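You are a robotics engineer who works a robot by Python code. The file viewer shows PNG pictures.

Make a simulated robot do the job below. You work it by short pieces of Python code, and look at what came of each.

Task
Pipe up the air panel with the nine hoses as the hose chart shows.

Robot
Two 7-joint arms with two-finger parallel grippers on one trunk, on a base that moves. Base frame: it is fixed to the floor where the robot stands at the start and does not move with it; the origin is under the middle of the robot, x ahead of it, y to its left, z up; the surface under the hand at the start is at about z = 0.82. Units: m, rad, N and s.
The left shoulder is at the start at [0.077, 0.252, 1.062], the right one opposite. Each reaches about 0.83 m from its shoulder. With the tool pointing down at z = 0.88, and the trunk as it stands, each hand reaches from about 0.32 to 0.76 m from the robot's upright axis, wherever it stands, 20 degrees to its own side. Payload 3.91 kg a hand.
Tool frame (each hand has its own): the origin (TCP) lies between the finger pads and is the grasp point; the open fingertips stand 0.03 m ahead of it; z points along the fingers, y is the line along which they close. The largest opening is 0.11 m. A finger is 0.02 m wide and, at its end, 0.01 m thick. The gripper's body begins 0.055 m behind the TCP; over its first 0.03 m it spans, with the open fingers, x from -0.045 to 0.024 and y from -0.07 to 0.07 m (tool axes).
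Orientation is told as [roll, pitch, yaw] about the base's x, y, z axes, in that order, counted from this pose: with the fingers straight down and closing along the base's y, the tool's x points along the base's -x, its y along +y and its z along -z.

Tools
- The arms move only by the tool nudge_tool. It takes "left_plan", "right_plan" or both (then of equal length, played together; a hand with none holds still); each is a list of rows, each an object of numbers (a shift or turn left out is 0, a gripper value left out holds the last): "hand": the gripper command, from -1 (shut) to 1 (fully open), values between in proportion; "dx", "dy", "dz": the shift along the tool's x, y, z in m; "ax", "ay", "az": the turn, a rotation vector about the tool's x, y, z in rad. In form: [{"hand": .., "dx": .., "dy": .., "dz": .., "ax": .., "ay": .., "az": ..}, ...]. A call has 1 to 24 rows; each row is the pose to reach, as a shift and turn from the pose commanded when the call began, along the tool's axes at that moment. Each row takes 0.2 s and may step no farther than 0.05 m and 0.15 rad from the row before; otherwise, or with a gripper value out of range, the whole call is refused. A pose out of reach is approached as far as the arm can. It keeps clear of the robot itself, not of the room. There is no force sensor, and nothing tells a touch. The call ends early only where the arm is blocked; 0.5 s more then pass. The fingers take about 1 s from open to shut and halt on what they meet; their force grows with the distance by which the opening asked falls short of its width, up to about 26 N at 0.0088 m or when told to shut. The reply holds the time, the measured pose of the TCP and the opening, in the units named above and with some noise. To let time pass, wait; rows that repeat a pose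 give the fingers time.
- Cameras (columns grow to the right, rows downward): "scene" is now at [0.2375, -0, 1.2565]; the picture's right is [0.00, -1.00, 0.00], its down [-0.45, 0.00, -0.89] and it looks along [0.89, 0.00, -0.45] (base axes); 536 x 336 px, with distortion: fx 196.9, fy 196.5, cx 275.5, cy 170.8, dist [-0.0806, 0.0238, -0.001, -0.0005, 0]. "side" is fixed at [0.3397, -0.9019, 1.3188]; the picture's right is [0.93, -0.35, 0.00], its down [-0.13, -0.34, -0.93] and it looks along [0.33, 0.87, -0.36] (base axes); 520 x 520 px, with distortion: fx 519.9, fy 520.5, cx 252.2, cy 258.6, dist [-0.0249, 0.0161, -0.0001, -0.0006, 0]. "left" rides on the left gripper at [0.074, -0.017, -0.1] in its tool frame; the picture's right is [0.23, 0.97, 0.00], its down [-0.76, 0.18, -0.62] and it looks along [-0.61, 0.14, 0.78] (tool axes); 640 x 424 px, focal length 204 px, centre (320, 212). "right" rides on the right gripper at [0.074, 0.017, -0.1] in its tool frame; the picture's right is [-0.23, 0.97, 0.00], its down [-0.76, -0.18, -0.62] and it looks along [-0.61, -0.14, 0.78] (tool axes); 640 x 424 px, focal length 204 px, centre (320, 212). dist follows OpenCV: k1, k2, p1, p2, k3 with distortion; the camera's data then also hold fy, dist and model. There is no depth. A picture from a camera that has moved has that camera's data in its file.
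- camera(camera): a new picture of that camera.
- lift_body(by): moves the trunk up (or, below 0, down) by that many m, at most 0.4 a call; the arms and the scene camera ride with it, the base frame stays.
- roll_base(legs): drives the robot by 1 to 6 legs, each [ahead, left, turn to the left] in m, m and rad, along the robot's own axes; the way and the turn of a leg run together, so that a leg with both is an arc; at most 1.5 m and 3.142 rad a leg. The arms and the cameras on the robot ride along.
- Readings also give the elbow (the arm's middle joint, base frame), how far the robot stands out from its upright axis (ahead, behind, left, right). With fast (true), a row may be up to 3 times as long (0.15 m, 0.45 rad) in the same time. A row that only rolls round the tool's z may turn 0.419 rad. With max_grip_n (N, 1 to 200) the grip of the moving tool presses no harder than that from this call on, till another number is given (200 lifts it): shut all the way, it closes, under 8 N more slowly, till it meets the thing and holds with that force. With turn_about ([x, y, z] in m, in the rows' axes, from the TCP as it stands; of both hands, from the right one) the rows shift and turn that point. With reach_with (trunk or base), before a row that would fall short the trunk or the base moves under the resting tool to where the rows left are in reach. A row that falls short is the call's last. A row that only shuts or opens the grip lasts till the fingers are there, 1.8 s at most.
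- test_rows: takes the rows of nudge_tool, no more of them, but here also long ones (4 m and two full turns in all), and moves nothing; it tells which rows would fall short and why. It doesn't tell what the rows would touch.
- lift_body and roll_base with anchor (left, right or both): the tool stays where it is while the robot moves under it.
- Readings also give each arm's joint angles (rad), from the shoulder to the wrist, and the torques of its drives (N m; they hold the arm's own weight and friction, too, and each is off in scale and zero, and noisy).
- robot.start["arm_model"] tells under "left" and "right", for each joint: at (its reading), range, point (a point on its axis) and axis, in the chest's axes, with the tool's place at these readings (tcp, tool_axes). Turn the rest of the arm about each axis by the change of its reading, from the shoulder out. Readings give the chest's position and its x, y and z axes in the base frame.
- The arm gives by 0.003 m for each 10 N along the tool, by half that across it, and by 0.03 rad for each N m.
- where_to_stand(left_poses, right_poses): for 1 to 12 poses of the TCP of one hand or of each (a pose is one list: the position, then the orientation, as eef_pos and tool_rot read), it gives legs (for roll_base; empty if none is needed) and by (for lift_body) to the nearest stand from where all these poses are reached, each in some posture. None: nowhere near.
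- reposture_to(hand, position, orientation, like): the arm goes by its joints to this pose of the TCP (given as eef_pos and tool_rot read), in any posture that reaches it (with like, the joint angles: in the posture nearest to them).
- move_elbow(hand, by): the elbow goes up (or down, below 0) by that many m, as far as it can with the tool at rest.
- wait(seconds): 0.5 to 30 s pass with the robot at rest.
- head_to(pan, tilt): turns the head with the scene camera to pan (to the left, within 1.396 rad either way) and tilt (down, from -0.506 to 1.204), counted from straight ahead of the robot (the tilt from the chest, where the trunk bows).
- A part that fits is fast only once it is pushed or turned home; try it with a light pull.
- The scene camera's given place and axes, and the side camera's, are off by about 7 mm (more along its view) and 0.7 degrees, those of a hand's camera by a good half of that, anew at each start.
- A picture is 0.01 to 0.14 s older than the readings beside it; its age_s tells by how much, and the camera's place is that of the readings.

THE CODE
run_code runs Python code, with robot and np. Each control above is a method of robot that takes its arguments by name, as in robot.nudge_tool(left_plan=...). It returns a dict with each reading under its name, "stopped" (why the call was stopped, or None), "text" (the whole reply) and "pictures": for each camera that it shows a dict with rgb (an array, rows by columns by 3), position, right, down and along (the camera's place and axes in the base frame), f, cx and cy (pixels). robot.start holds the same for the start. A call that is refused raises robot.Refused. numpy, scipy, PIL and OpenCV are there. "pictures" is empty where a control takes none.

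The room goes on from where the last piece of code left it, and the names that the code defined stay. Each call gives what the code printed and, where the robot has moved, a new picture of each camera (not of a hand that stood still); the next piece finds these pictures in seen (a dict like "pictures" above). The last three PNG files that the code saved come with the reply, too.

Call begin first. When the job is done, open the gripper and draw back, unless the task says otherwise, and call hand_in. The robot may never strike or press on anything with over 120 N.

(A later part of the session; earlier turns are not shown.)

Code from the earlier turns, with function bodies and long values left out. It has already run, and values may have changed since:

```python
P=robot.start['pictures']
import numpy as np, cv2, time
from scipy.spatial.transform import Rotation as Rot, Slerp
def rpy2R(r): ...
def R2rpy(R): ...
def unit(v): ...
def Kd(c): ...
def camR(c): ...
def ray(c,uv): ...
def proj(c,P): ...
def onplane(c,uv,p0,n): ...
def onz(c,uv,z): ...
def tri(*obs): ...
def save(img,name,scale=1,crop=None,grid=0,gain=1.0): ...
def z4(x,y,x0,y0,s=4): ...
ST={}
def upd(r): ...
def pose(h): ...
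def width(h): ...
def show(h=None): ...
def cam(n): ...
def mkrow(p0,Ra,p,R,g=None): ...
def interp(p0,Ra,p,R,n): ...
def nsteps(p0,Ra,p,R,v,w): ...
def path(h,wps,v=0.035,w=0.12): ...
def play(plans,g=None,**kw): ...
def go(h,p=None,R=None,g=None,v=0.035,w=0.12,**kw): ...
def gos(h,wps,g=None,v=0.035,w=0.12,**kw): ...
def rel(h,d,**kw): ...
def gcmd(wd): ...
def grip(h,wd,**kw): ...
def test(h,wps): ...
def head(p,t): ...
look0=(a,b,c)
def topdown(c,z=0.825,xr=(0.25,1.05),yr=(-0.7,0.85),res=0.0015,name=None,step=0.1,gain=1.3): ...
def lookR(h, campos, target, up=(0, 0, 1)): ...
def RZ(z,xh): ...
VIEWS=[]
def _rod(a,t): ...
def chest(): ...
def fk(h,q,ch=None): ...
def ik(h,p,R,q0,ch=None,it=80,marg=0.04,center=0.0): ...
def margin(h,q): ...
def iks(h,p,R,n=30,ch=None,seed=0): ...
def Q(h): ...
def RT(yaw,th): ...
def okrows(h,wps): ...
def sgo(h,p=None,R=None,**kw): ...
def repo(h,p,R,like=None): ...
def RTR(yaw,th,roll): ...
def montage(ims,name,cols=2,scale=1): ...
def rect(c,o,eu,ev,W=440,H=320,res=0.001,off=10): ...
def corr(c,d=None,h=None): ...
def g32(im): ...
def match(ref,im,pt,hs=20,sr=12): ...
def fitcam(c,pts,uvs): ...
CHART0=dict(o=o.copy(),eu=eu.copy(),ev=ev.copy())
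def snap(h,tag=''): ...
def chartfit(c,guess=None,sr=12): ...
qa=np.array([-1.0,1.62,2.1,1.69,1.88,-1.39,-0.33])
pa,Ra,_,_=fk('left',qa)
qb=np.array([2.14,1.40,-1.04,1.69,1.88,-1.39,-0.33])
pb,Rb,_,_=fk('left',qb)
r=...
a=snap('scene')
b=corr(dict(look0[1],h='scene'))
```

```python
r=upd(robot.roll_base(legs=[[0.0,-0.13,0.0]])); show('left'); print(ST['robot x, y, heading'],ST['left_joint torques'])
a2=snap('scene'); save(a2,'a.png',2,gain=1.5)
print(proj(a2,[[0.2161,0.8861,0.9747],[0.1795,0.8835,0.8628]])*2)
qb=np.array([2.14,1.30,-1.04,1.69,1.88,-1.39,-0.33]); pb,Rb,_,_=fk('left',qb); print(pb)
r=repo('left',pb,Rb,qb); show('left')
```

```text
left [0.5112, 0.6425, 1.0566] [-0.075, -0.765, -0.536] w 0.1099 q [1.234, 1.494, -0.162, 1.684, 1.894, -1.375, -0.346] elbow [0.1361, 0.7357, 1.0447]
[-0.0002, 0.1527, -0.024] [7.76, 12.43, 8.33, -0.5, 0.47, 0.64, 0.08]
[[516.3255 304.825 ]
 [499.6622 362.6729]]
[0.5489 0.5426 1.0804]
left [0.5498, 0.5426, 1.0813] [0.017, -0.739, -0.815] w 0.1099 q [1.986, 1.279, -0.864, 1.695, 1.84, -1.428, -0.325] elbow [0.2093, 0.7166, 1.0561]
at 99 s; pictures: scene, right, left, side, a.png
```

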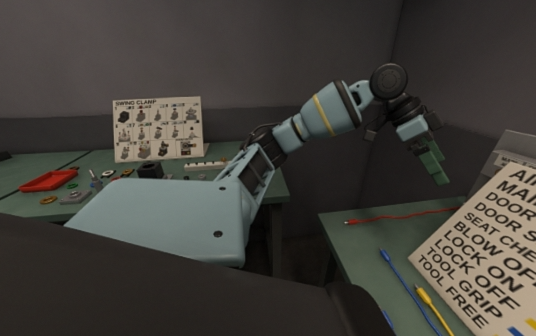

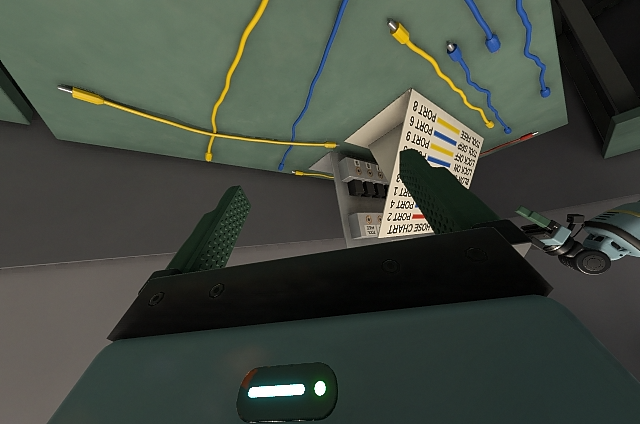

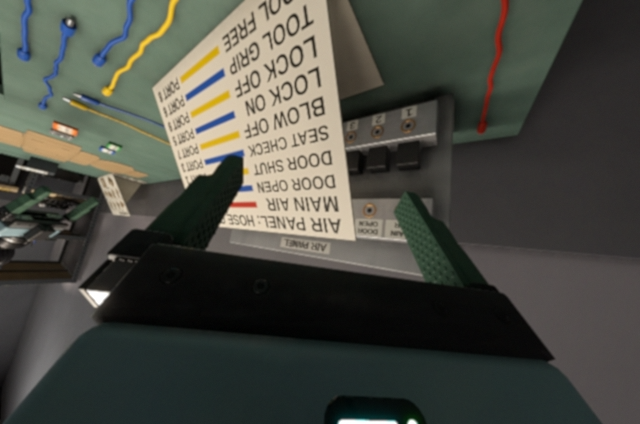

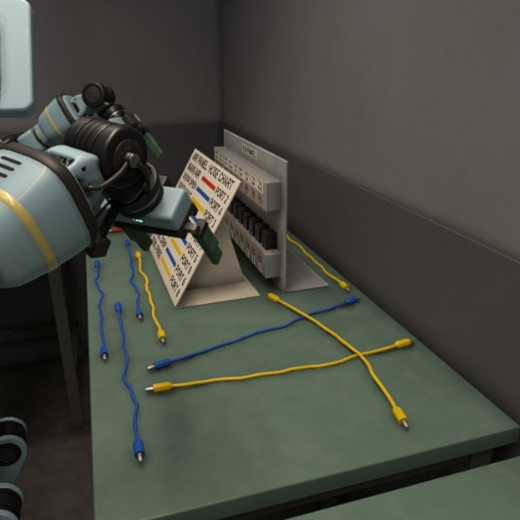

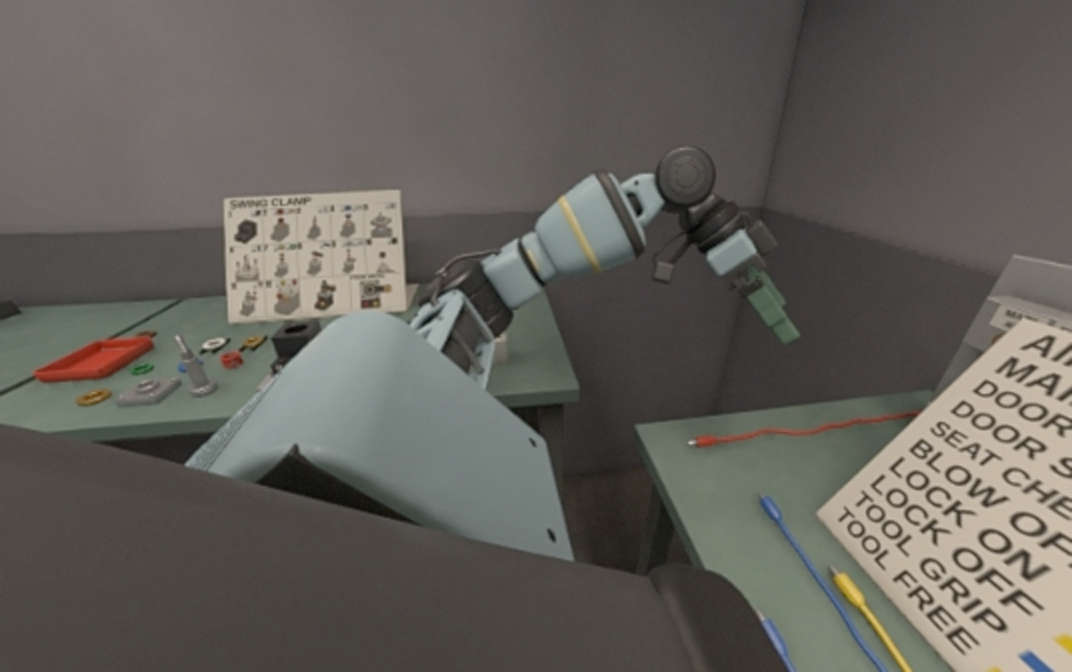

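```python
lib3 = r'''
def Rz(a): return Rot.from_rotvec([0,0,a]).as_matrix()
def mkbox(c,half,yaw=0,R=None): return (np.array(c,float),np.array(half,float),Rz(yaw) if R is None else R)
OBS={'table':mkbox([0.65,0.11,0.80],[0.305,0.58,0.02],-0.055),
     'rtable':mkbox([0.53,-1.07,0.825],[0.33,0.6,0.035],-0.055),
     'ltable':mkbox([-0.3,1.12,0.82],[0.62,0.31,0.02],-0.055),
     'lthings':mkbox([-0.2,1.14,0.9],[0.425,0.27,0.09]),
     'panel':mkbox([0.80,0.30,0.97],[0.008,0.23,0.155],-0.055),
     'blocks':mkbox([0.78,0.30,0.95],[0.025,0.215,0.105],-0.055),
     'wall':mkbox([1.1,0.1,1.0],[0.11,3,1.0],-0.055)}
def boxd(b,Pt):
    q=np.abs((Pt-b[0])@b[2])-b[1]; return np.linalg.norm(np.maximum(q,0),axis=1)+np.minimum(q.max(1),0)
def handpts(p,R,wd=0.05):
    L=[]
    for x in(-0.045,-0.01,0.024):
        for y in np.linspace(-0.07,0.07,5):
            for z in(-0.055,-0.085,-0.12): L.append([x,y,z,0.002])
    for y in(-0.025,0.025):
        for z in(-0.085,-0.125): L.append([-0.06,y,z,0.002])
    L+=[[0.08,0.015,-0.105,0.02],[0.08,-0.015,-0.105,0.02],[0.06,0,-0.135,0.015],[0,0,-0.14,0.04]]
    L=np.array(L); return p+L[:,:3]@R.T,L[:,3]
def fingerpts(p,R,wd):
    L=np.array([[x,s*(wd/2+t),z] for x in(-0.01,0.01) for s in(-1,1) for t,z in((0,0.03),(0.01,0.03),(0.012,0.0),(0.02,-0.03))]); return p+L@R.T,np.zeros(len(L))
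def armpts(h,q,ch=None):
    p,R,pts,_=fk(h,q,ch); A=[];r=[]
    for a,b,r0,r1 in((pts[1],pts[3],0.07,0.06),(pts[3],pts[5],0.062,0.058),(pts[5],p-0.14*R[:,2],0.05,0.04)):
        for t in np.linspace(0,1,6): A.append(a+(b-a)*t); r.append(r0+(r1-r0)*t)
    return np.array(A),np.array(r),p,R
def clear(h,q,ch=None,wd=None,other=True):
    A,r,p,R=armpts(h,q,ch); H,rh=handpts(p,R); F,rf=fingerpts(p,R,width(h) if wd is None else wd); out={}
    for n,b in OBS.items():
        out['arm-'+n]=float((boxd(b,A)-r).min()); out['hand-'+n]=float((boxd(b,H)-rh).min()); out['fing-'+n]=float(boxd(b,F).min())
    if other:
        o='left' if h=='right' else 'right'; B,rb,p2,R2=armpts(o,Q(o),ch); H2,r2=handpts(p2,R2); F2,rf2=fingerpts(p2,R2,width(o))
        X=np.r_[A,H,F]; rx=np.r_[r,rh,rf]; Y=np.r_[B,H2,F2]; ry=np.r_[rb,r2,rf2]
        out['other']=float((np.linalg.norm(X[:,None]-Y[None],axis=2)-rx[:,None]-ry[None]).min())
    return out
LIM={'arm':0.025,'hand':0.008,'fing':0.004,'other':0.02}
def check(h,pp,wd=None,ign=(),verbose=False,q=None,ch=None):
    q=Q(h) if q is None else q; worst={}; okall=True; mm=9
    for p,R in pp:
        q,ok=ik(h,p,R,q,ch,marg=0.0); okall&=ok; mm=min(mm,margin(h,q))
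        for k,v in clear(h,q,ch,wd).items(): worst[k]=min(worst.get(k,9),v)
    bad={k:round(v,3) for k,v in worst.items() if v<LIM[k.split('-')[0]] and k not in ign}
    if verbose: print(h,'ik',okall,'margin',round(mm,2),np.round(q,2),{k:round(v,3) for k,v in worst.items() if v<0.06})
    if bad: print('TOO NEAR',h,bad)
    return not bad
def mv(h,wps,g=None,v=0.035,w=0.12,ign=(),**kw):
    if isinstance(wps,tuple): wps=[wps]
    p0,Ra=pose(h); W=[]
    for p,R in wps:
        p0=p0 if p is None else np.array(p,float); Ra=Ra if R is None else R; W.append((p0,Ra))
    pp=path(h,W,v,w)
    if not check(h,path(h,W,0.03,0.2),ign=ign) or not okrows(h,W): raise RuntimeError('move not made')
    if not play({h:pp},g,**kw): raise RuntimeError('move fell short')
def mv2(WL,WR,g=None,v=0.035,w=0.12,ign=(),**kw):
    if isinstance(WL,tuple): WL=[WL]; WR=[WR]
    cur={h:pose(h) for h in('left','right')}; pl={'left':[],'right':[]}
    for a,b in zip(WL,WR):
        n=max(nsteps(*cur['left'],*a,v,w),nsteps(*cur['right'],*b,v,w))
        pl['left']+=interp(*cur['left'],*a,n); pl['right']+=interp(*cur['right'],*b,n); cur={'left':(np.array(a[0]),a[1]),'right':(np.array(b[0]),b[1])}
    for h,W in(('left',WL),('right',WR)):
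        if not check(h,path(h,W,0.03,0.2),ign=tuple(ign)+('other',)) or not okrows(h,W): raise RuntimeError('move not made')
    if not play(pl,g,**kw): raise RuntimeError('move fell short')
'''
open('lib3.py','w').write(lib3); exec(lib3)
def chartbox(ch):
    en=np.cross(ch['eu'],ch['ev']); return mkbox(ch['o']+.2175*ch['eu']+.151*ch['ev']+0.001*en,[0.21,0.15,0.002],R=np.array([ch['eu'],ch['ev'],en]).T)
OBS['chart']=chartbox(CHART0)
def chartgrasp(ch,h,v=0.17,depth=0.005,tilt=0):
    eu,ev=ch['eu'],ch['ev']; en=np.cross(eu,ev); s=1 if h=='left' else -1
    p=ch['o']+(0.008+depth if h=='left' else 0.427-depth)*eu+v*ev+0.001*en
    t=np.radians(tilt); return p,RZ(s*eu*np.cos(t)+ev*np.sin(t),ev)
cp,cR=chest()
for by in(0.153,0.2):
  for tilt in(0,20):
    for h in('left','right'):
        check(h,[chartgrasp(CHART0,h,tilt=tilt)],wd=0.04,verbose=True,ch=(cp+[0,by-0.153,0],cR))
c=VIEWS[-8] if False else [v for v in VIEWS if v['h']=='right' and abs(v['tp'][0]-0.421)<0.005][0]
fl=lambda x,y:(639-x/2,423-y/2)
print('knee R',tri((c,fl(478,555)),(corr(dict(P['side'],h='side')),(6,497))))
print('foot',onz(c,fl(524,640),0.0),onz(c,fl(450,640),0.0))
PARK=dict(o=CHART0['o']+[0.075,-0.93,0.015],eu=CHART0['eu'],ev=CHART0['ev'])
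W=[[list(map(float,np.r_[chartgrasp(PARK,h)[0],R2rpy(chartgrasp(PARK,h)[1])]))] for h in('left','right')]
print(robot.where_to_stand(left_poses=W[0],right_poses=W[1])['text'])
```

```text
left ik True margin 0.16 [ 1.61  0.85 -0.86  0.9   2.7  -1.65 -1.05] {'hand-table': 0.022, 'hand-chart': 0.047, 'fing-chart': 0.018}
right ik True margin 0.03 [ 1.75  0.65 -1.29  1.41  2.84 -0.85 -1.06] {'hand-table': 0.024, 'hand-chart': 0.047, 'fing-chart': 0.018}
left ik True margin 0.14 [ 1.8   0.77 -0.96  0.75  2.42 -1.87 -1.04] {'hand-table': 0.057, 'hand-chart': 0.029, 'fing-chart': 0.018}
right ik True margin 0.13 [ 2.01  0.59 -1.52  1.27  2.73 -1.07 -0.91] {'hand-table': 0.059, 'hand-chart': 0.029, 'fing-chart': 0.018}
left ik True margin 0.17 [ 1.56  0.84 -0.86  1.06  2.69 -1.5  -1.02] {'hand-table': 0.022, 'hand-chart': 0.047, 'fing-chart': 0.018}
right ik True margin 0.04 [ 1.71  0.72 -1.23  1.39  2.83 -0.95 -1.06] {'hand-table': 0.024, 'hand-chart': 0.047, 'fing-chart': 0.018}
left ik True margin 0.28 [ 1.76  0.78 -0.96  0.93  2.44 -1.73 -0.97] {'hand-table': 0.057, 'hand-chart': 0.029, 'fing-chart': 0.018}
right ik True margin 0.08 [ 2.03  0.67 -1.56  1.26  2.78 -1.14 -0.97] {'hand-table': 0.059, 'hand-chart': 0.029, 'fing-chart': 0.018}
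knee R (array([ 0.2471, -0.3782,  0.8202]), array([0.0302, 0.0302]))
foot [ 0.0904 -0.1521  0.    ] [-0.1081 -0.14    0.    ]
legs: [[0.225, -0.975, 0.0], [0.0, 0.0, -0.262]]
by: 0.1
at 99 s; pictures: scene, side
```

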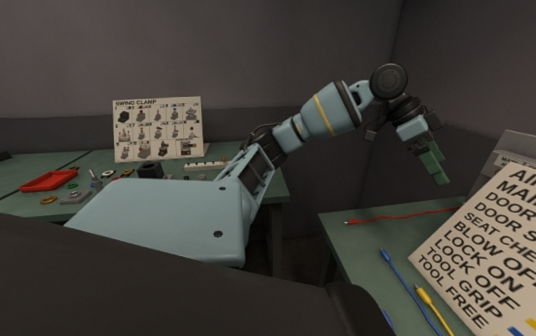

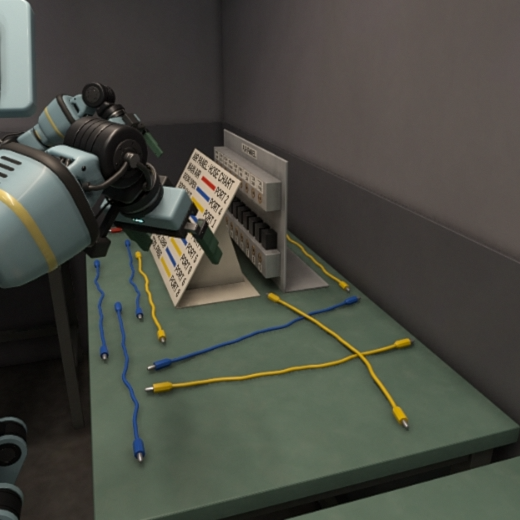

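```python
print('knee front',onplane(c,fl(505,555),[0,-0.14,0],[0,1,0]),onplane(c,fl(508,530),[0,-0.10,0],[0,1,0]),onplane(c,fl(522,460),[0,0.12,0],[0,1,0]))
print('leg',onplane(c,fl(582,622),[0,-0.40,0],[0,1,0]),onplane(c,fl(628,622),[0,-0.40,0],[0,1,0]))
for tilt in(20,35):
  for dx,dz in((0,0),(0,0.06),(-0.06,0.06),(0.05,0.06)):
    print(tilt,dx,dz)
    for h in('left','right'):
        p,R=chartgrasp(CHART0,h,tilt=tilt); q,ok=ik(h,p+[dx,0,dz],R,Q(h),ch=(cp+[0,0.2-0.153,0],cR),center=0.5); print('  ',h,ok,np.round(q,2),fk(h,q,(cp+[0,0.2-0.153,0],cR))[2][3])
head(-0.9,1.0); a=snap('scene'); save(a,'a.png',2,gain=2)
```

```text
knee front [ 0.1398 -0.14    0.3954] [ 0.1451 -0.1     0.4228] [0.1311 0.12   0.3981]
leg [ 0.3476 -0.4     0.6779] [ 0.397  -0.4     0.6703]
20 0 0
   left True [ 1.65  0.7  -0.65  0.93  2.22 -1.82 -0.88] [0.3352 0.6458 0.9509]
   right True [ 1.55  0.45 -0.62  1.26  2.02 -1.48 -0.6 ] [ 0.3378 -0.1873  0.9055]
20 0 0.06
   left True [ 1.75  0.71 -0.64  0.95  2.25 -1.84 -0.76] [0.3422 0.6484 0.9758]
   right True [ 1.65  0.45 -0.6   1.28  2.04 -1.5  -0.49] [ 0.351  -0.188   0.9326]
20 -0.06 0.06
   left True [ 1.52  0.84 -0.48  1.33  2.31 -1.74 -0.62] [0.2932 0.6867 0.9425]
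   right True [ 1.52  0.56 -0.56  1.6   2.06 -1.41 -0.35] [ 0.3186 -0.2211  0.907 ]
20 0.05 0.06
   left False [ 2.13  0.49 -1.52  0.26  2.77 -1.97 -1.14] [0.3949 0.5738 1.0544]
   right True [ 1.79  0.33 -0.63  0.93  2.01 -1.59 -0.64] [ 0.3783 -0.1511  0.9674]
35 0 0
   left True [ 1.88  0.7  -1.    0.84  2.23 -1.89 -0.97] [0.3545 0.6398 0.9998]
   right True [ 1.77  0.46 -0.88  1.14  2.06 -1.59 -0.63] [ 0.3627 -0.1861  0.961 ]
35 0 0.06
   left True [ 1.98  0.69 -1.01  0.83  2.27 -1.94 -0.87] [0.3595 0.6388 1.0287]
   right True [ 1.87  0.45 -0.87  1.14  2.1  -1.63 -0.54] [ 0.3716 -0.1841  0.9911]
35 -0.06 0.06
   left True [ 1.83  0.9  -0.9   1.26  2.34 -1.81 -0.72] [0.3102 0.6922 1.0032]
   right True [ 1.76  0.59 -0.82  1.49  2.12 -1.54 -0.38] [ 0.3433 -0.2248  0.9666]
35 0.05 0.06
   left False [ 2.28  0.47 -2.04  0.33  2.82 -1.97 -1.24] [0.3946 0.5707 1.0851]
   right True [ 1.99  0.28 -0.88  0.7   2.04 -1.75 -0.73] [ 0.3954 -0.1292  1.0263]
at 101 s; pictures: scene, side, a.png
```

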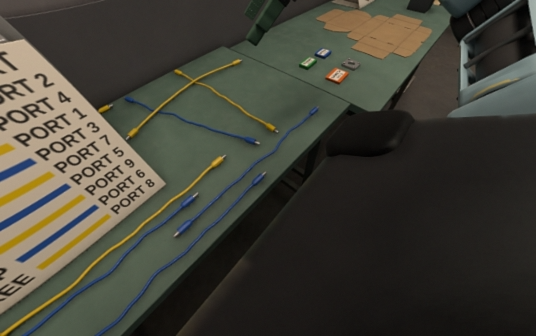

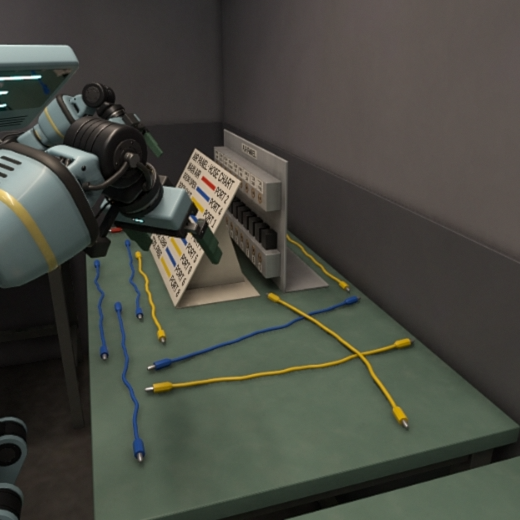

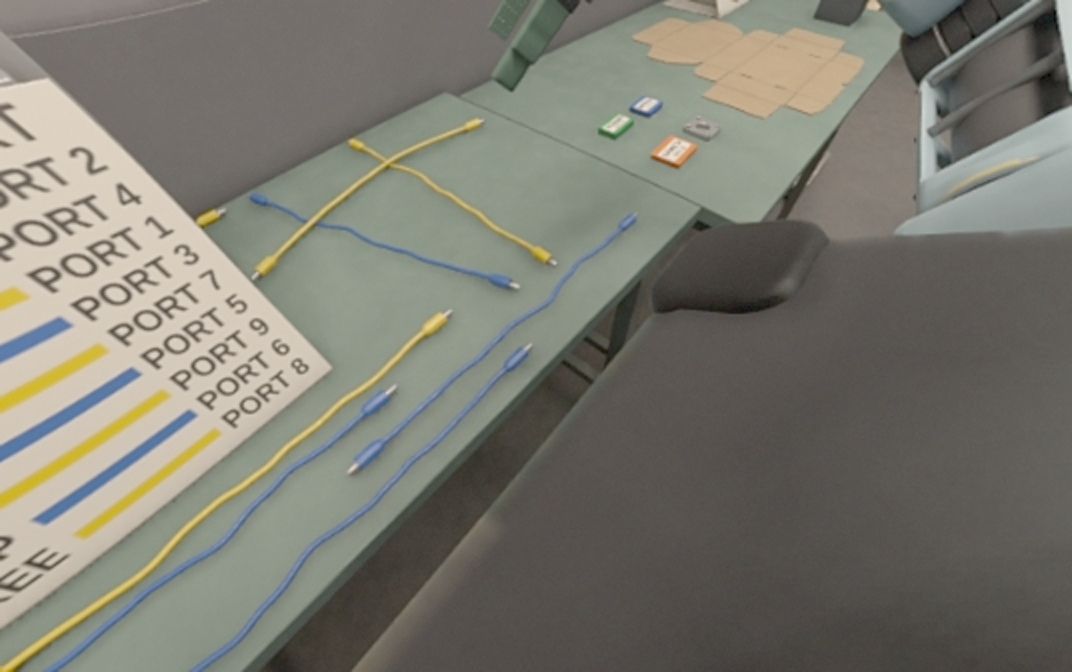

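```python
def base_to(x,y,hd,**kw):
    bx,by,bh=ST['robot x, y, heading']; d=Rz(-bh)@np.array([x-bx,y-by,0])
    legs=[[float(d[0]),float(d[1]),0.0]]
    if abs(hd-bh)>0.012: legs.append([0.0,0.0,float(hd-bh)])
    r=upd(robot.roll_base(legs=legs,**kw)); print('base',ST['robot x, y, heading'],r['stopped'],r['text'].split('\n')[-1]); return r
head(0,0.8)
mv('left',([0.50,0.54,1.08],RT(-50,45)),g=gcmd(0.05))
base_to(0.07,0.22,-0.027)
pl_,Rl_=chartgrasp(CHART0,'left',v=0.16,tilt=25); pr_,Rr_=chartgrasp(CHART0,'right',v=0.16,tilt=25)
mv('left',(pl_-0.075*Rl_[:,2],Rl_),g=gcmd(0.05)); show('left')
mv('right',(pr_-0.075*Rr_[:,2],Rr_),g=gcmd(0.05)); show('right')
```

```text
base [0.072, 0.2231, -0.018] None head pan, tilt: [-0.002, 0.798]
left [0.6257, 0.5566, 0.9792] [-0.938, -0.905, -0.779] w 0.0501 q [1.756, 0.923, -0.881, 1.1, 2.424, -1.819, -0.862] elbow [0.3699, 0.722, 0.9918]
right [0.6093, 0.0133, 0.9734] [0.936, -0.904, 0.725] w 0.0503 q [2.004, 0.915, -1.4, 1.445, 2.648, -1.316, -0.846] elbow [0.3644, -0.2784, 1.0317]
at 110 s; pictures: scene, right, left, side
```

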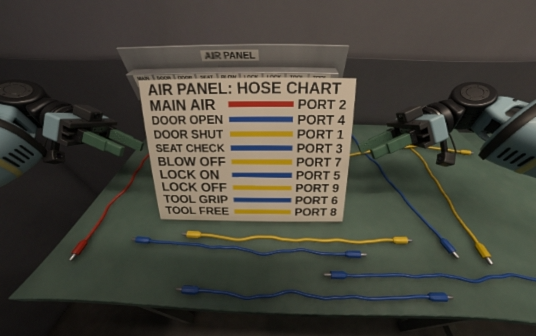

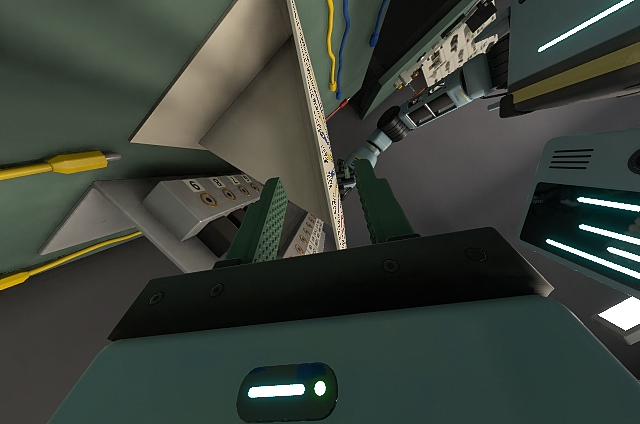

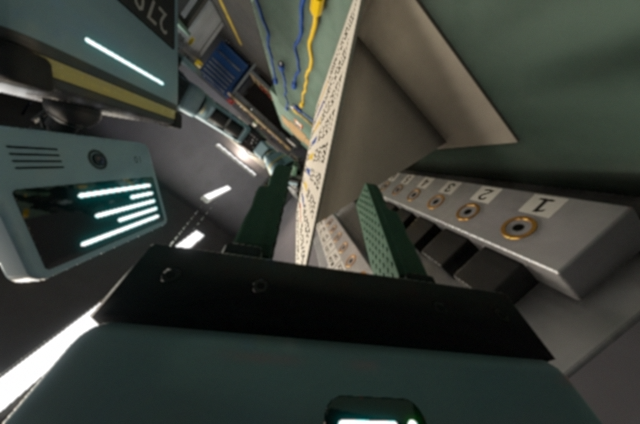

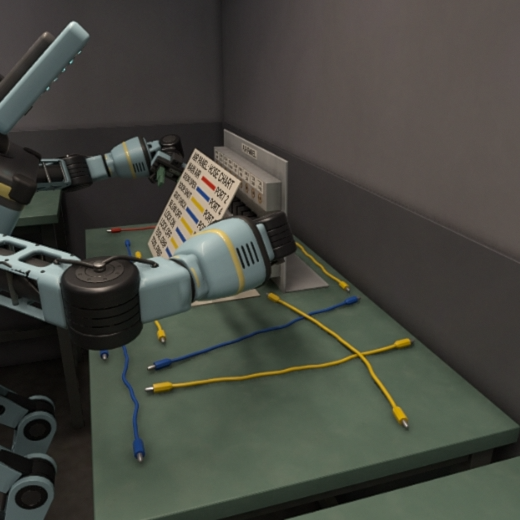

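```python
en0=np.cross(CHART0['eu'],CHART0['ev'])
pl_=pl_+0.0007*en0; pr_=pr_+0.0007*en0
mv2((pl_,Rl_),(pr_,Rr_),v=0.02,g=gcmd(0.04))
print(chartfit(snap('scene')))
r=upd(robot.nudge_tool(left_plan=[{'hand':gcmd(0.012)}],right_plan=[{'hand':gcmd(0.012)}]))
r=upd(robot.nudge_tool(left_plan=[{'hand':-1}],right_plan=[{'hand':-1}])); show()
print(chartfit(snap('scene'))); print(ST['left_joint torques'],ST['right_joint torques'])
def relrows(h,d,n=1,rv=None):
    R=pose(h)[1]; d=R.T@np.array(d,float); a=np.zeros(3) if rv is None else R.T@np.array(rv,float)
    return [dict(dx=float(d[0]*t),dy=float(d[1]*t),dz=float(d[2]*t),ax=float(a[0]*t),ay=float(a[1]*t),az=float(a[2]*t)) for t in np.arange(1,n+1)/n]
def both(d,n): return upd(robot.nudge_tool(left_plan=relrows('left',d,n),right_plan=relrows('right',d,n)))
both([0,0,0.006],3); show()
print(chartfit(snap('scene'))); print(ST['left_joint torques'],ST['right_joint torques'])
```

```text
{'o': array([0.6873, 0.5   , 1.0865]), 'eu': array([-0.0281, -0.9996,  0.004 ]), 'ev': array([-0.4987,  0.0106, -0.8667]), 'n': 86, 'rms': 0.05671658335026299, 'mid': array([0.6065, 0.2892, 0.9574])}
left [0.6089, 0.4857, 0.9474] [-0.949, -0.91, -0.769] w 0.0028 q [1.648, 0.941, -0.908, 1.361, 2.436, -1.58, -0.819] elbow [0.3547, 0.7234, 0.9696]
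right [0.5974, 0.0794, 0.95] [0.931, -0.897, 0.729] w 0.0027 q [1.876, 0.834, -1.285, 1.569, 2.505, -1.169, -0.724] elbow [0.374, -0.2584, 0.9985]
{'o': array([0.6867, 0.5   , 1.0866]), 'eu': array([-0.0263, -0.9996,  0.0036]), 'ev': array([-0.4989,  0.01  , -0.8666]), 'n': 83, 'rms': 0.05221203236946412, 'mid': array([0.6063, 0.2891, 0.9574])}
[15.41, 5.19, 7.91, 1.2, 1.01, 0.21, 0.1] [17.74, 2.41, 8.46, 2.31, 0.76, 0.2, 0.02]
left [0.6112, 0.486, 0.9511] [-0.957, -0.907, -0.766] w 0.0028 q [1.656, 0.937, -0.906, 1.356, 2.44, -1.587, -0.808] elbow [0.3594, 0.725, 0.9683]
right [0.5968, 0.0792, 0.9553] [0.931, -0.893, 0.727] w 0.0027 q [1.885, 0.836, -1.281, 1.573, 2.503, -1.171, -0.709] elbow [0.3729, -0.2633, 1.0033]
{'o': array([0.688 , 0.5004, 1.0907]), 'eu': array([-0.0286, -0.9996,  0.0062]), 'ev': array([-0.5015,  0.009 , -0.8651]), 'n': 83, 'rms': 0.05465840693228106, 'mid': array([0.6067, 0.2893, 0.9623])}
[15.37, 7.61, 8.55, 1.24, 0.7, 0.13, 0.17] [17.87, 3.67, 9.5, 1.25, 1.19, -0.03, -0.18]
at 113 s; pictures: scene, right, left, side
```

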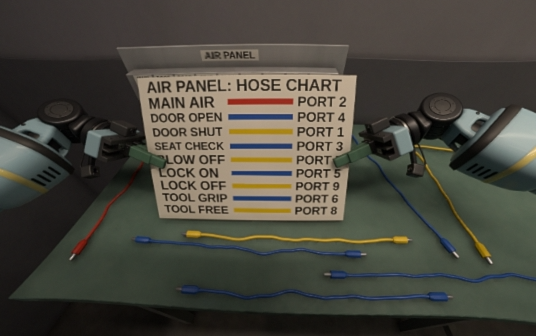

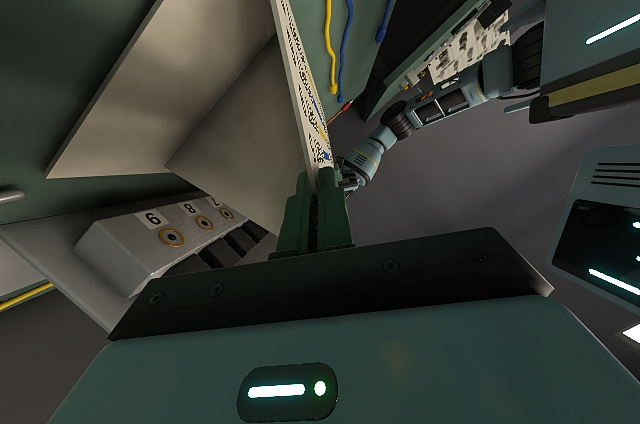

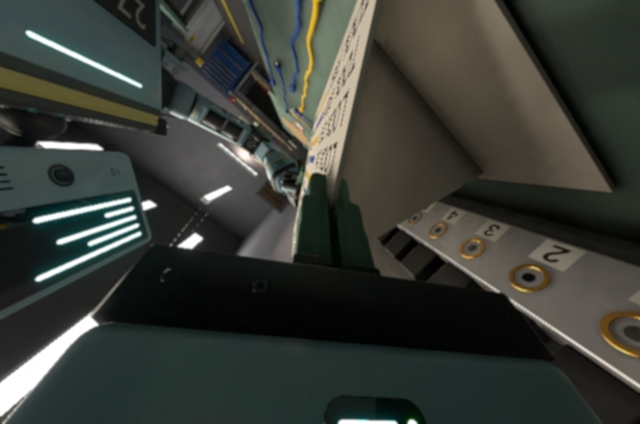

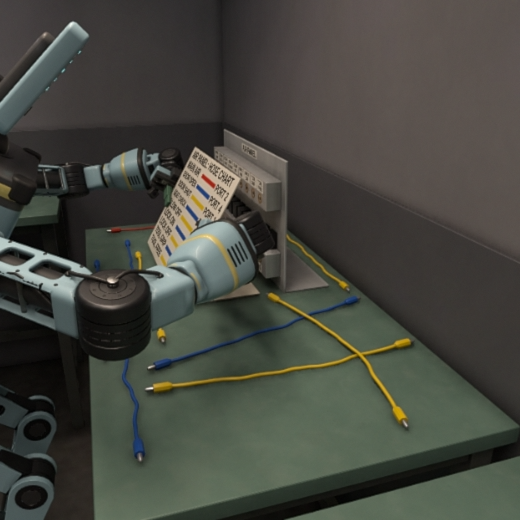

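```python
del OBS['chart']
both([-0.01,0,0.03],3); both([-0.03,0,0.04],4); show()
g_=dict(CHART0,o=CHART0['o']+[-0.04,0,0.075]); ch=chartfit(snap('scene'),g_); print(ch)
sd=snap('side'); print(onplane(sd,(15,225),[0,0.1,0],[0,1,0]))
base_to(0.04,-0.25,-0.03); show()
```

```text
left [0.5696, 0.4857, 1.0192] [-0.959, -0.912, -0.763] w 0.0028 q [1.702, 1.052, -0.853, 1.559, 2.525, -1.545, -0.651] elbow [0.3344, 0.7472, 0.9968]
right [0.5563, 0.0803, 1.0273] [0.924, -0.889, 0.734] w 0.0027 q [1.984, 0.925, -1.236, 1.752, 2.529, -1.147, -0.532] elbow [0.3572, -0.2846, 1.0282]
{'o': array([0.6473, 0.5003, 1.1589]), 'eu': array([-0.0276, -0.9996,  0.0116]), 'ev': array([-0.5011,  0.0038, -0.8654]), 'n': 83, 'rms': 0.06693934601328767, 'mid': array([0.5663, 0.2885, 1.0315])}
[0.2426 0.1    1.0337]
base [0.0338, -0.2488, -0.029] None head pan, tilt: [-0.002, 0.798]
left [0.536, 0.014, 1.0209] [-0.96, -0.909, -0.769] w 0.0028 q [1.702, 1.052, -0.853, 1.56, 2.525, -1.543, -0.649] elbow [0.3007, 0.28, 0.9985]
right [0.5217, -0.3911, 1.0272] [0.924, -0.89, 0.73] w 0.0027 q [1.984, 0.925, -1.236, 1.751, 2.529, -1.148, -0.534] elbow [0.3212, -0.7516, 1.0321]
at 120 s; pictures: scene, right, left, side
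```

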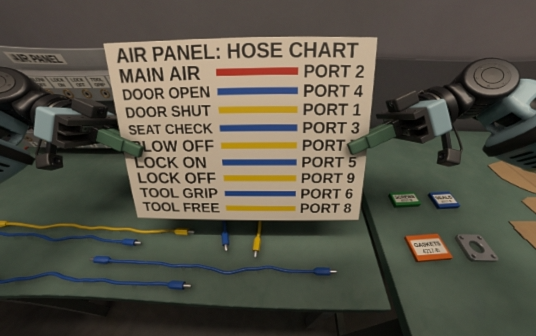

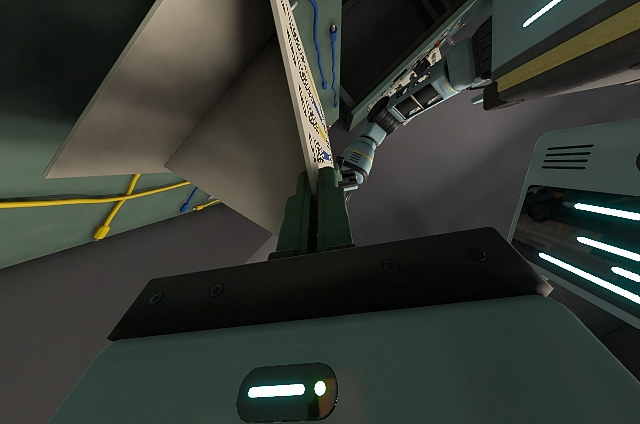

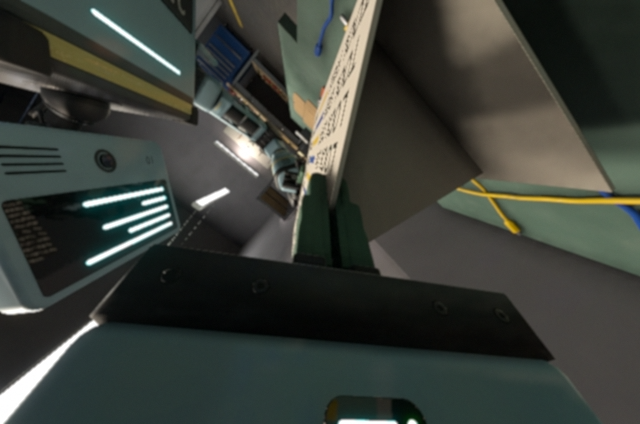

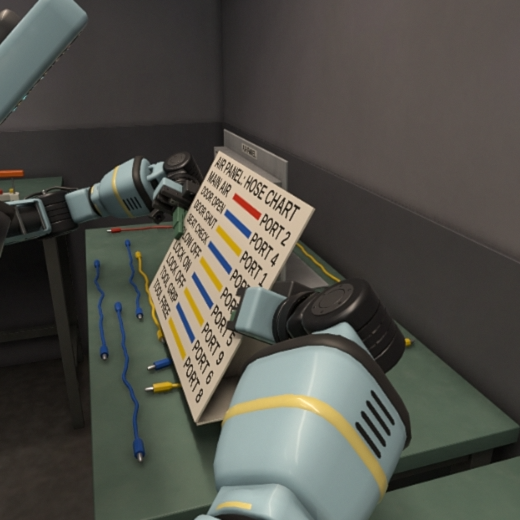

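```python
head(-1.0,0.35); s1=snap('scene'); head(-0.7,0.8); s2=snap('scene')
save(s1,'a.png',2,gain=1.4); save(s2,'b.png',3,(150,40,536,300),grid=20,gain=1.2)
ra=[v for v in VIEWS if v['h']=='right' and abs(v['tp'][1]+0.5505)<0.005][0]
for z in(0.79,0.80,0.81,0.82):
    A=topdown(ra,z=z,xr=(0.25,0.95),yr=(-1.1,-0.4),res=0.002); B=topdown(s2,z=z,xr=(0.25,0.95),yr=(-1.1,-0.4),res=0.002)
    if z==0.79: L_=[]
    L_.append((A//2+B//2))
montage(L_,'c.png',2,1.5); print(proj(s1,[0.3397,-0.9019,1.3188])*2)
```

```text
[716.8423 159.7431]
at 123 s; pictures: scene, side, a.png, b.png, c.png
```

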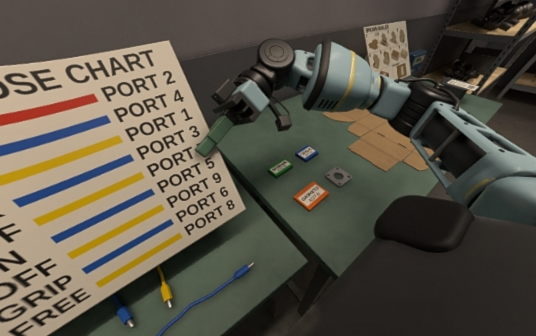

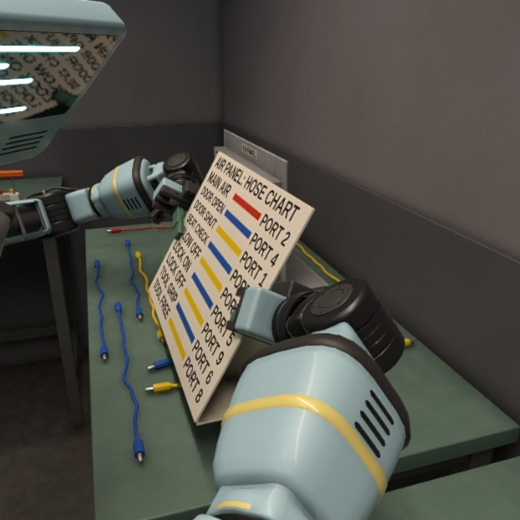

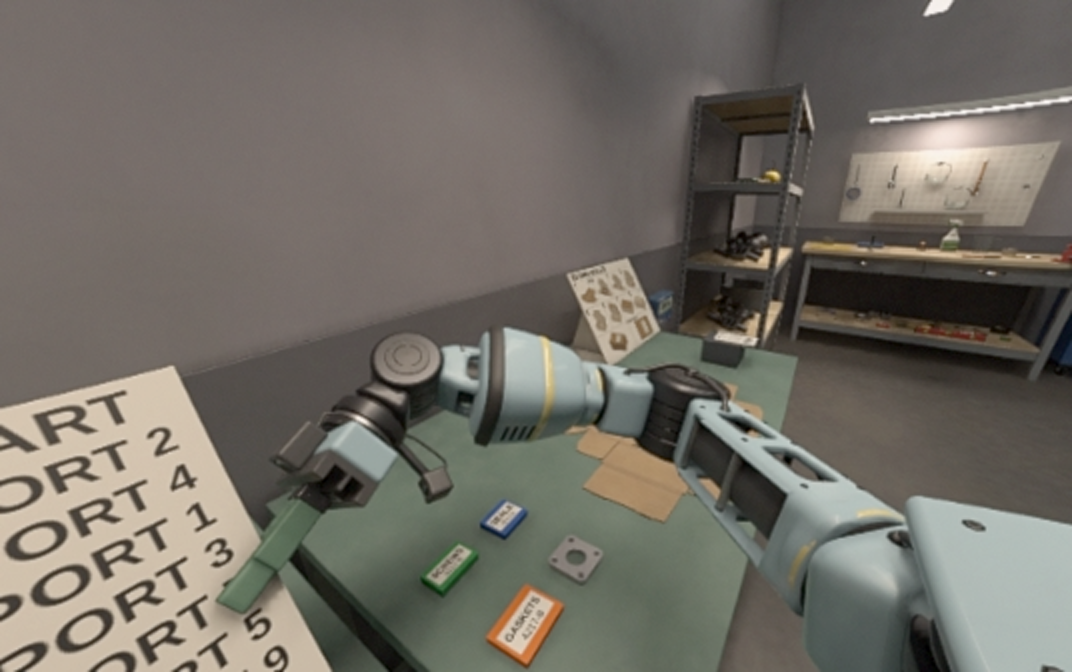

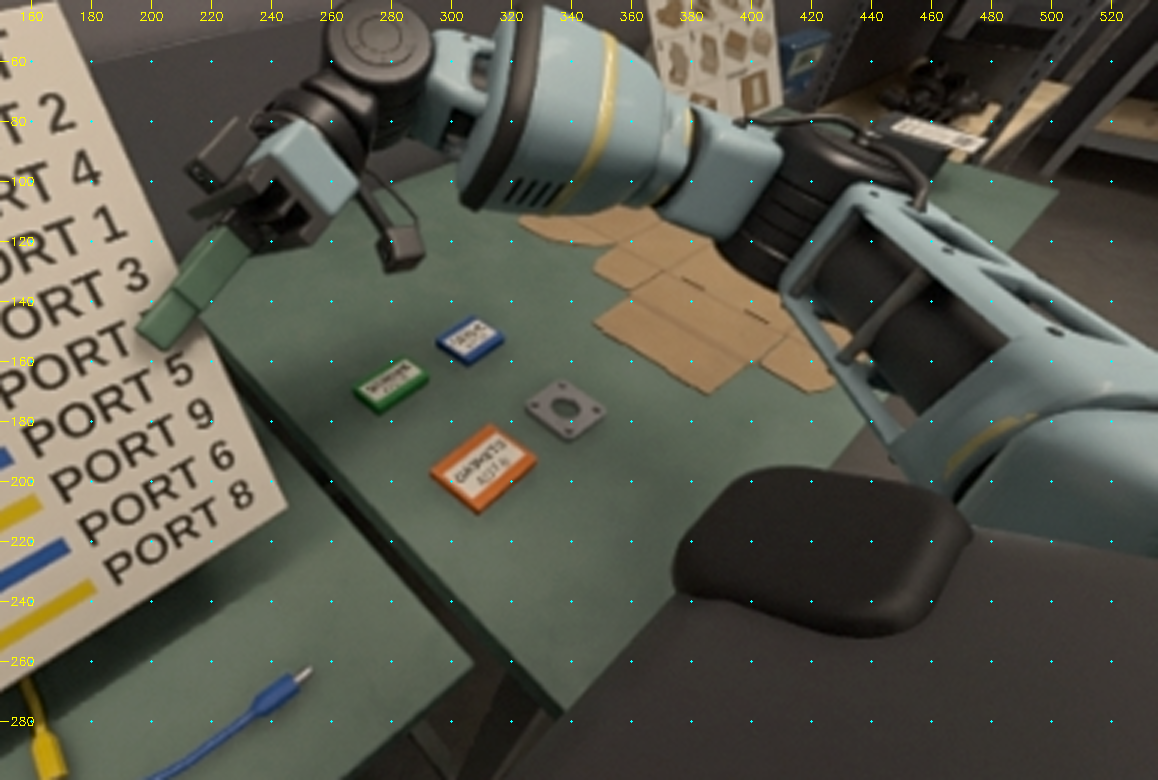

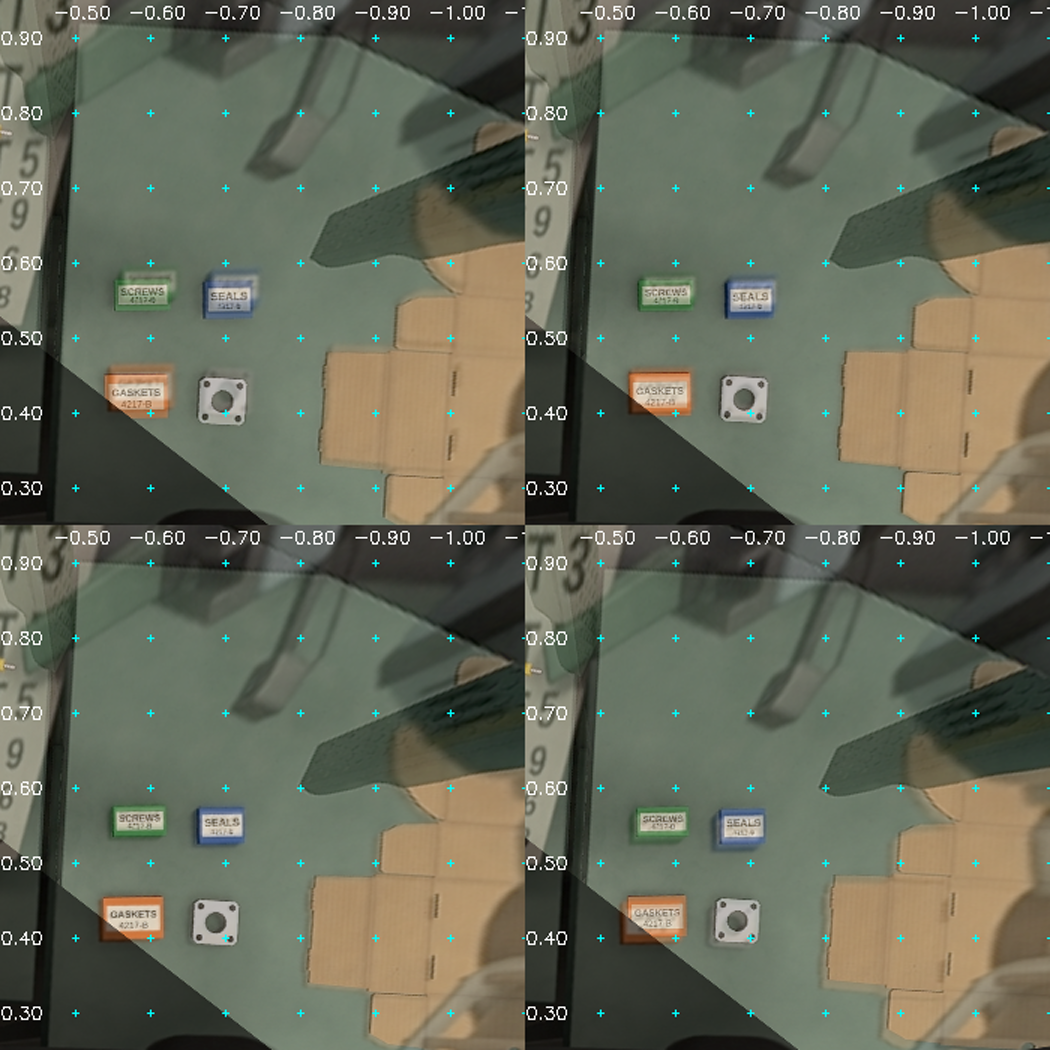

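```python
OBS['rtable']=mkbox([0.56,-1.08,0.79],[0.335,0.6,0.025],-0.055)
head(0,0.8)
both([0,-0.066,0],4)
base_to(0.04,-0.70,-0.04); show()
for dx in(0.06,0.08,0.10):
    for h in('left','right'):
        p,R=pose(h); print(dx,h,test(h,[(p+[dx,0,0],R),(p+[dx,0,-0.095],R)])[:200])
bx=ST['robot x, y, heading']; mid=(pose('left')[0]+pose('right')[0])/2
def chart_from_hands():
    pl,pr=pose('left')[0],pose('right')[0]; eu=unit(pr-pl); y=np.arctan2(eu[0],-eu[1])+0.0275
    ev=Rz(y)@CHART0['ev']; ev=unit(ev-eu*(ev@eu)); return dict(o=(pl+pr)/2-0.2175*eu-0.16*ev-0.0017*np.cross(eu,ev),eu=eu,ev=ev)
ch=chartfit(snap('scene'),chart_from_hands()); print(ch)
def ccorners(ch): return np.array([ch['o']+u*ch['eu']+v*ch['ev'] for u,v in((.008,.001),(.427,.001),(.427,.301),(.008,.301))])
print(ccorners(ch)); print(ccorners(CHART0))
```

```text
STOPPED: stopped in leg 1: the robot was blocked (the scanner: something stands in the base's way); the commanded pose is now the measured one
base [0.0384, -0.323, -0.031] stopped in leg 1: the robot was blocked (the scanner: something stands in the base's way); the commanded pose is now the measured one stopped in leg 1: the robot was blocked (the scanner: something stands in the base's way); the commanded pose is now the measured one
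left [0.5368, -0.1335, 1.0216] [-0.96, -0.909, -0.768] w 0.0028 q [1.731, 0.963, -0.892, 1.655, 2.468, -1.398, -0.553] elbow [0.323, 0.1766, 0.9907]
right [0.5229, -0.5383, 1.0273] [0.926, -0.891, 0.728] w 0.0027 q [1.976, 1.035, -1.22, 1.682, 2.597, -1.297, -0.63] elbow [0.2953, -0.8572, 1.032]
0.06 left every row is in reach
0.06 right every row is in reach
0.08 left every row is in reach
0.08 right every row is in reach
0.1 left every row is in reach
0.1 right every row is in reach
{'o': array([ 0.6155, -0.1186,  1.1596]), 'eu': array([-0.0304, -0.9995,  0.0102]), 'ev': array([-0.5034,  0.0065, -0.864 ]), 'n': 83, 'rms': 0.0661462977697628, 'mid': array([ 0.5335, -0.33  ,  1.0322])}
[[ 0.6147 -0.1266  1.1589]
 [ 0.602  -0.5453  1.1631]
 [ 0.451  -0.5434  0.9039]
 [ 0.4637 -0.1246  0.8997]]
[[0.6864 0.492  1.086 ]
 [0.6749 0.0731 1.0873]
 [0.5249 0.0764 0.8276]
 [0.5364 0.4953 0.8262]]
at 130 s; pictures: scene, right, left, side
```

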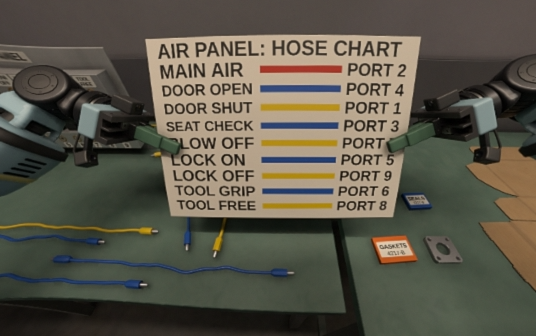

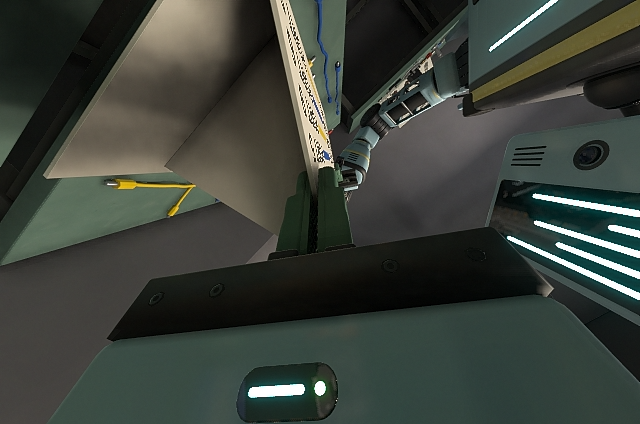

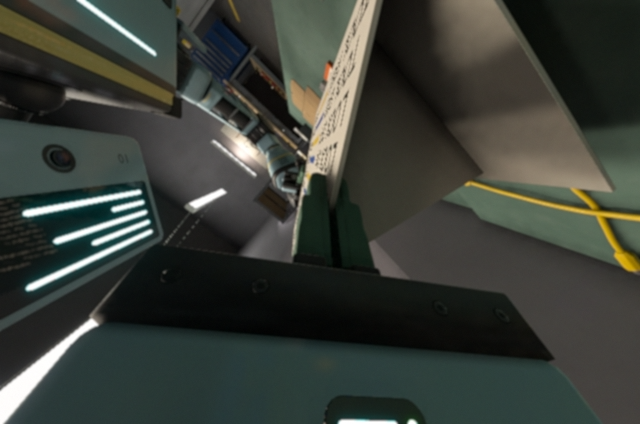

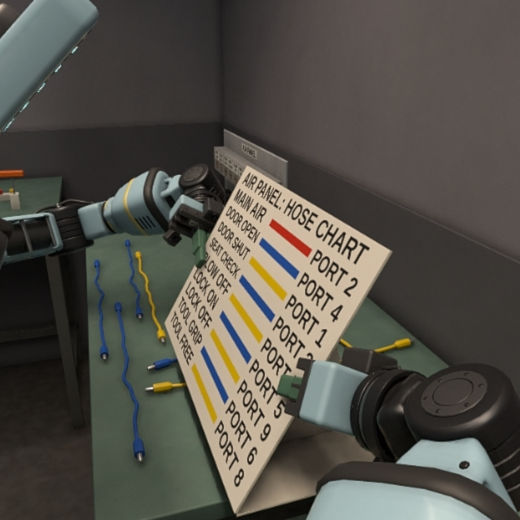

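```python
b=corr(dict(look0[2],h='scene')); print(onz(b,(757/2,636/2),0),onz(b,(757/2,622/2),0),onz(b,(712/2,595/2),0))
r=base_to(-0.06,-0.323,-0.031)
r=base_to(-0.06,-0.69,-0.031)
if not r['stopped']:
    r=base_to(0.05,-0.69,-0.031)
show(); print(ST['stands out'])
```

```text
[ 0.2812 -0.4965  0.    ] [ 0.3121 -0.5024  0.    ] [ 0.366  -0.3919  0.    ]
base [-0.0634, -0.3249, -0.022] None head pan, tilt: [0.0, 0.801]
base [-0.062, -0.685, -0.029] None head pan, tilt: [0.0, 0.801]
STOPPED: stopped in leg 1: the robot was blocked (the scanner: something stands in the base's way); the commanded pose is now the measured one
base [0.0333, -0.6869, -0.028] stopped in leg 1: the robot was blocked (the scanner: something stands in the base's way); the commanded pose is now the measured one stopped in leg 1: the robot was blocked (the scanner: something stands in the base's way); the commanded pose is now the measured one
left [0.5328, -0.4946, 1.0197] [-0.959, -0.911, -0.77] w 0.0028 q [1.731, 0.962, -0.892, 1.655, 2.468, -1.396, -0.553] elbow [0.3237, -0.1817, 0.9917]
right [0.5178, -0.8994, 1.0262] [0.924, -0.891, 0.726] w 0.0027 q [1.976, 1.035, -1.22, 1.682, 2.597, -1.297, -0.63] elbow [0.2884, -1.2174, 1.0337]
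[0.595, 0.313, 0.59, 0.598]
at 141 s; pictures: scene, right, left, side
```

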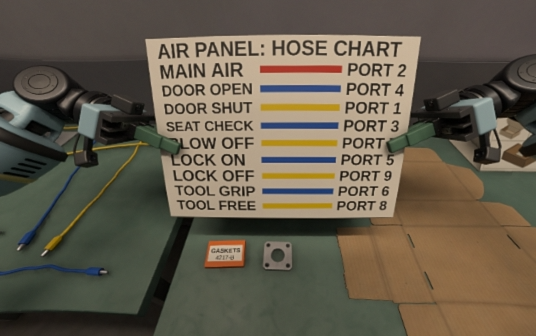

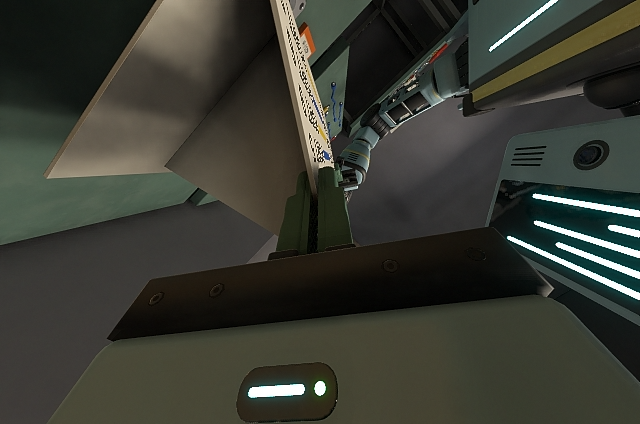

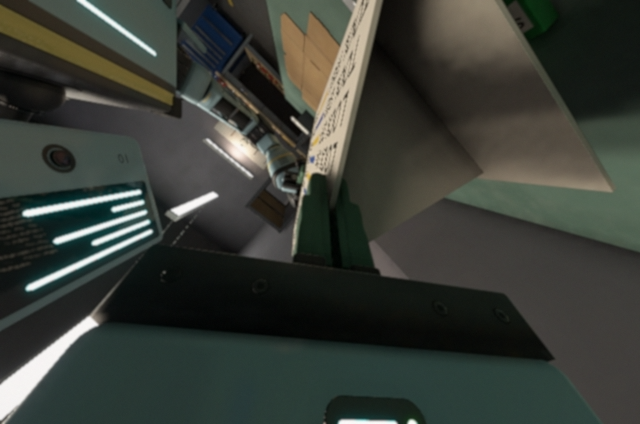

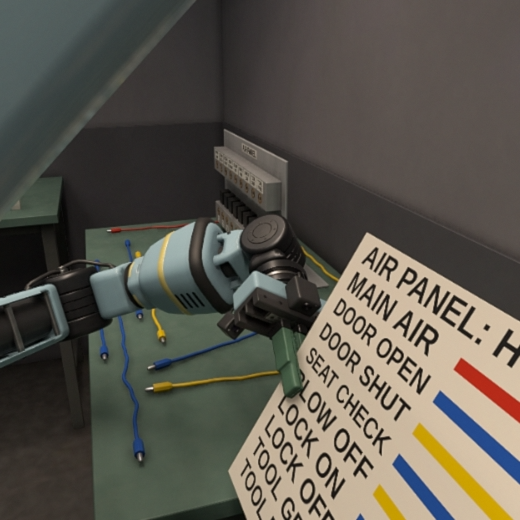

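```python
ch=chartfit(snap('scene'),chart_from_hands()); print(ccorners(ch)); print(ST['chest position'])
for dx in(0.11,0.125,0.14,0.15):
    for h in('left','right'):
        p,R=pose(h); pe=p+[dx,-0.01,-0.097]
        print(dx,h,test(h,[(p+[dx,-0.01,-0.05],R),(pe,R),(pe-0.04*R[:,2],R)])[:260])
        q,ok=ik(h,pe,R,Q(h),center=0.5); print('    ',ok,np.round(q,2))
```

```text
[[ 0.6111 -0.488   1.1588]
 [ 0.5978 -0.9068  1.1631]
 [ 0.4468 -0.9046  0.9039]
 [ 0.4601 -0.4858  0.8996]]
[0.0924, -0.6878, 1.0665]
0.11 left every row is in reach
     True [ 1.64  0.55 -0.7   1.04  2.12 -1.68 -0.79]
0.11 right every row is in reach
     True [ 1.65  0.59 -0.71  1.08  2.13 -1.66 -0.76]
0.125 left every row is in reach
     True [ 1.69  0.51 -0.72  0.92  2.1  -1.71 -0.84]
0.125 right every row is in reach
     True [ 1.7   0.55 -0.73  0.97  2.11 -1.69 -0.8 ]
0.14 left every row is in reach
     True [ 1.75  0.46 -0.73  0.77  2.08 -1.75 -0.9 ]
0.14 right every row is in reach
     True [ 1.75  0.5  -0.74  0.84  2.09 -1.73 -0.85]
0.15 left every row is in reach
     True [ 1.79  0.41 -0.73  0.66  2.05 -1.79 -0.95]
0.15 right every row is in reach
     True [ 1.79  0.46 -0.75  0.74  2.07 -1.76 -0.89]
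at 141 s; pictures: scene, side
```

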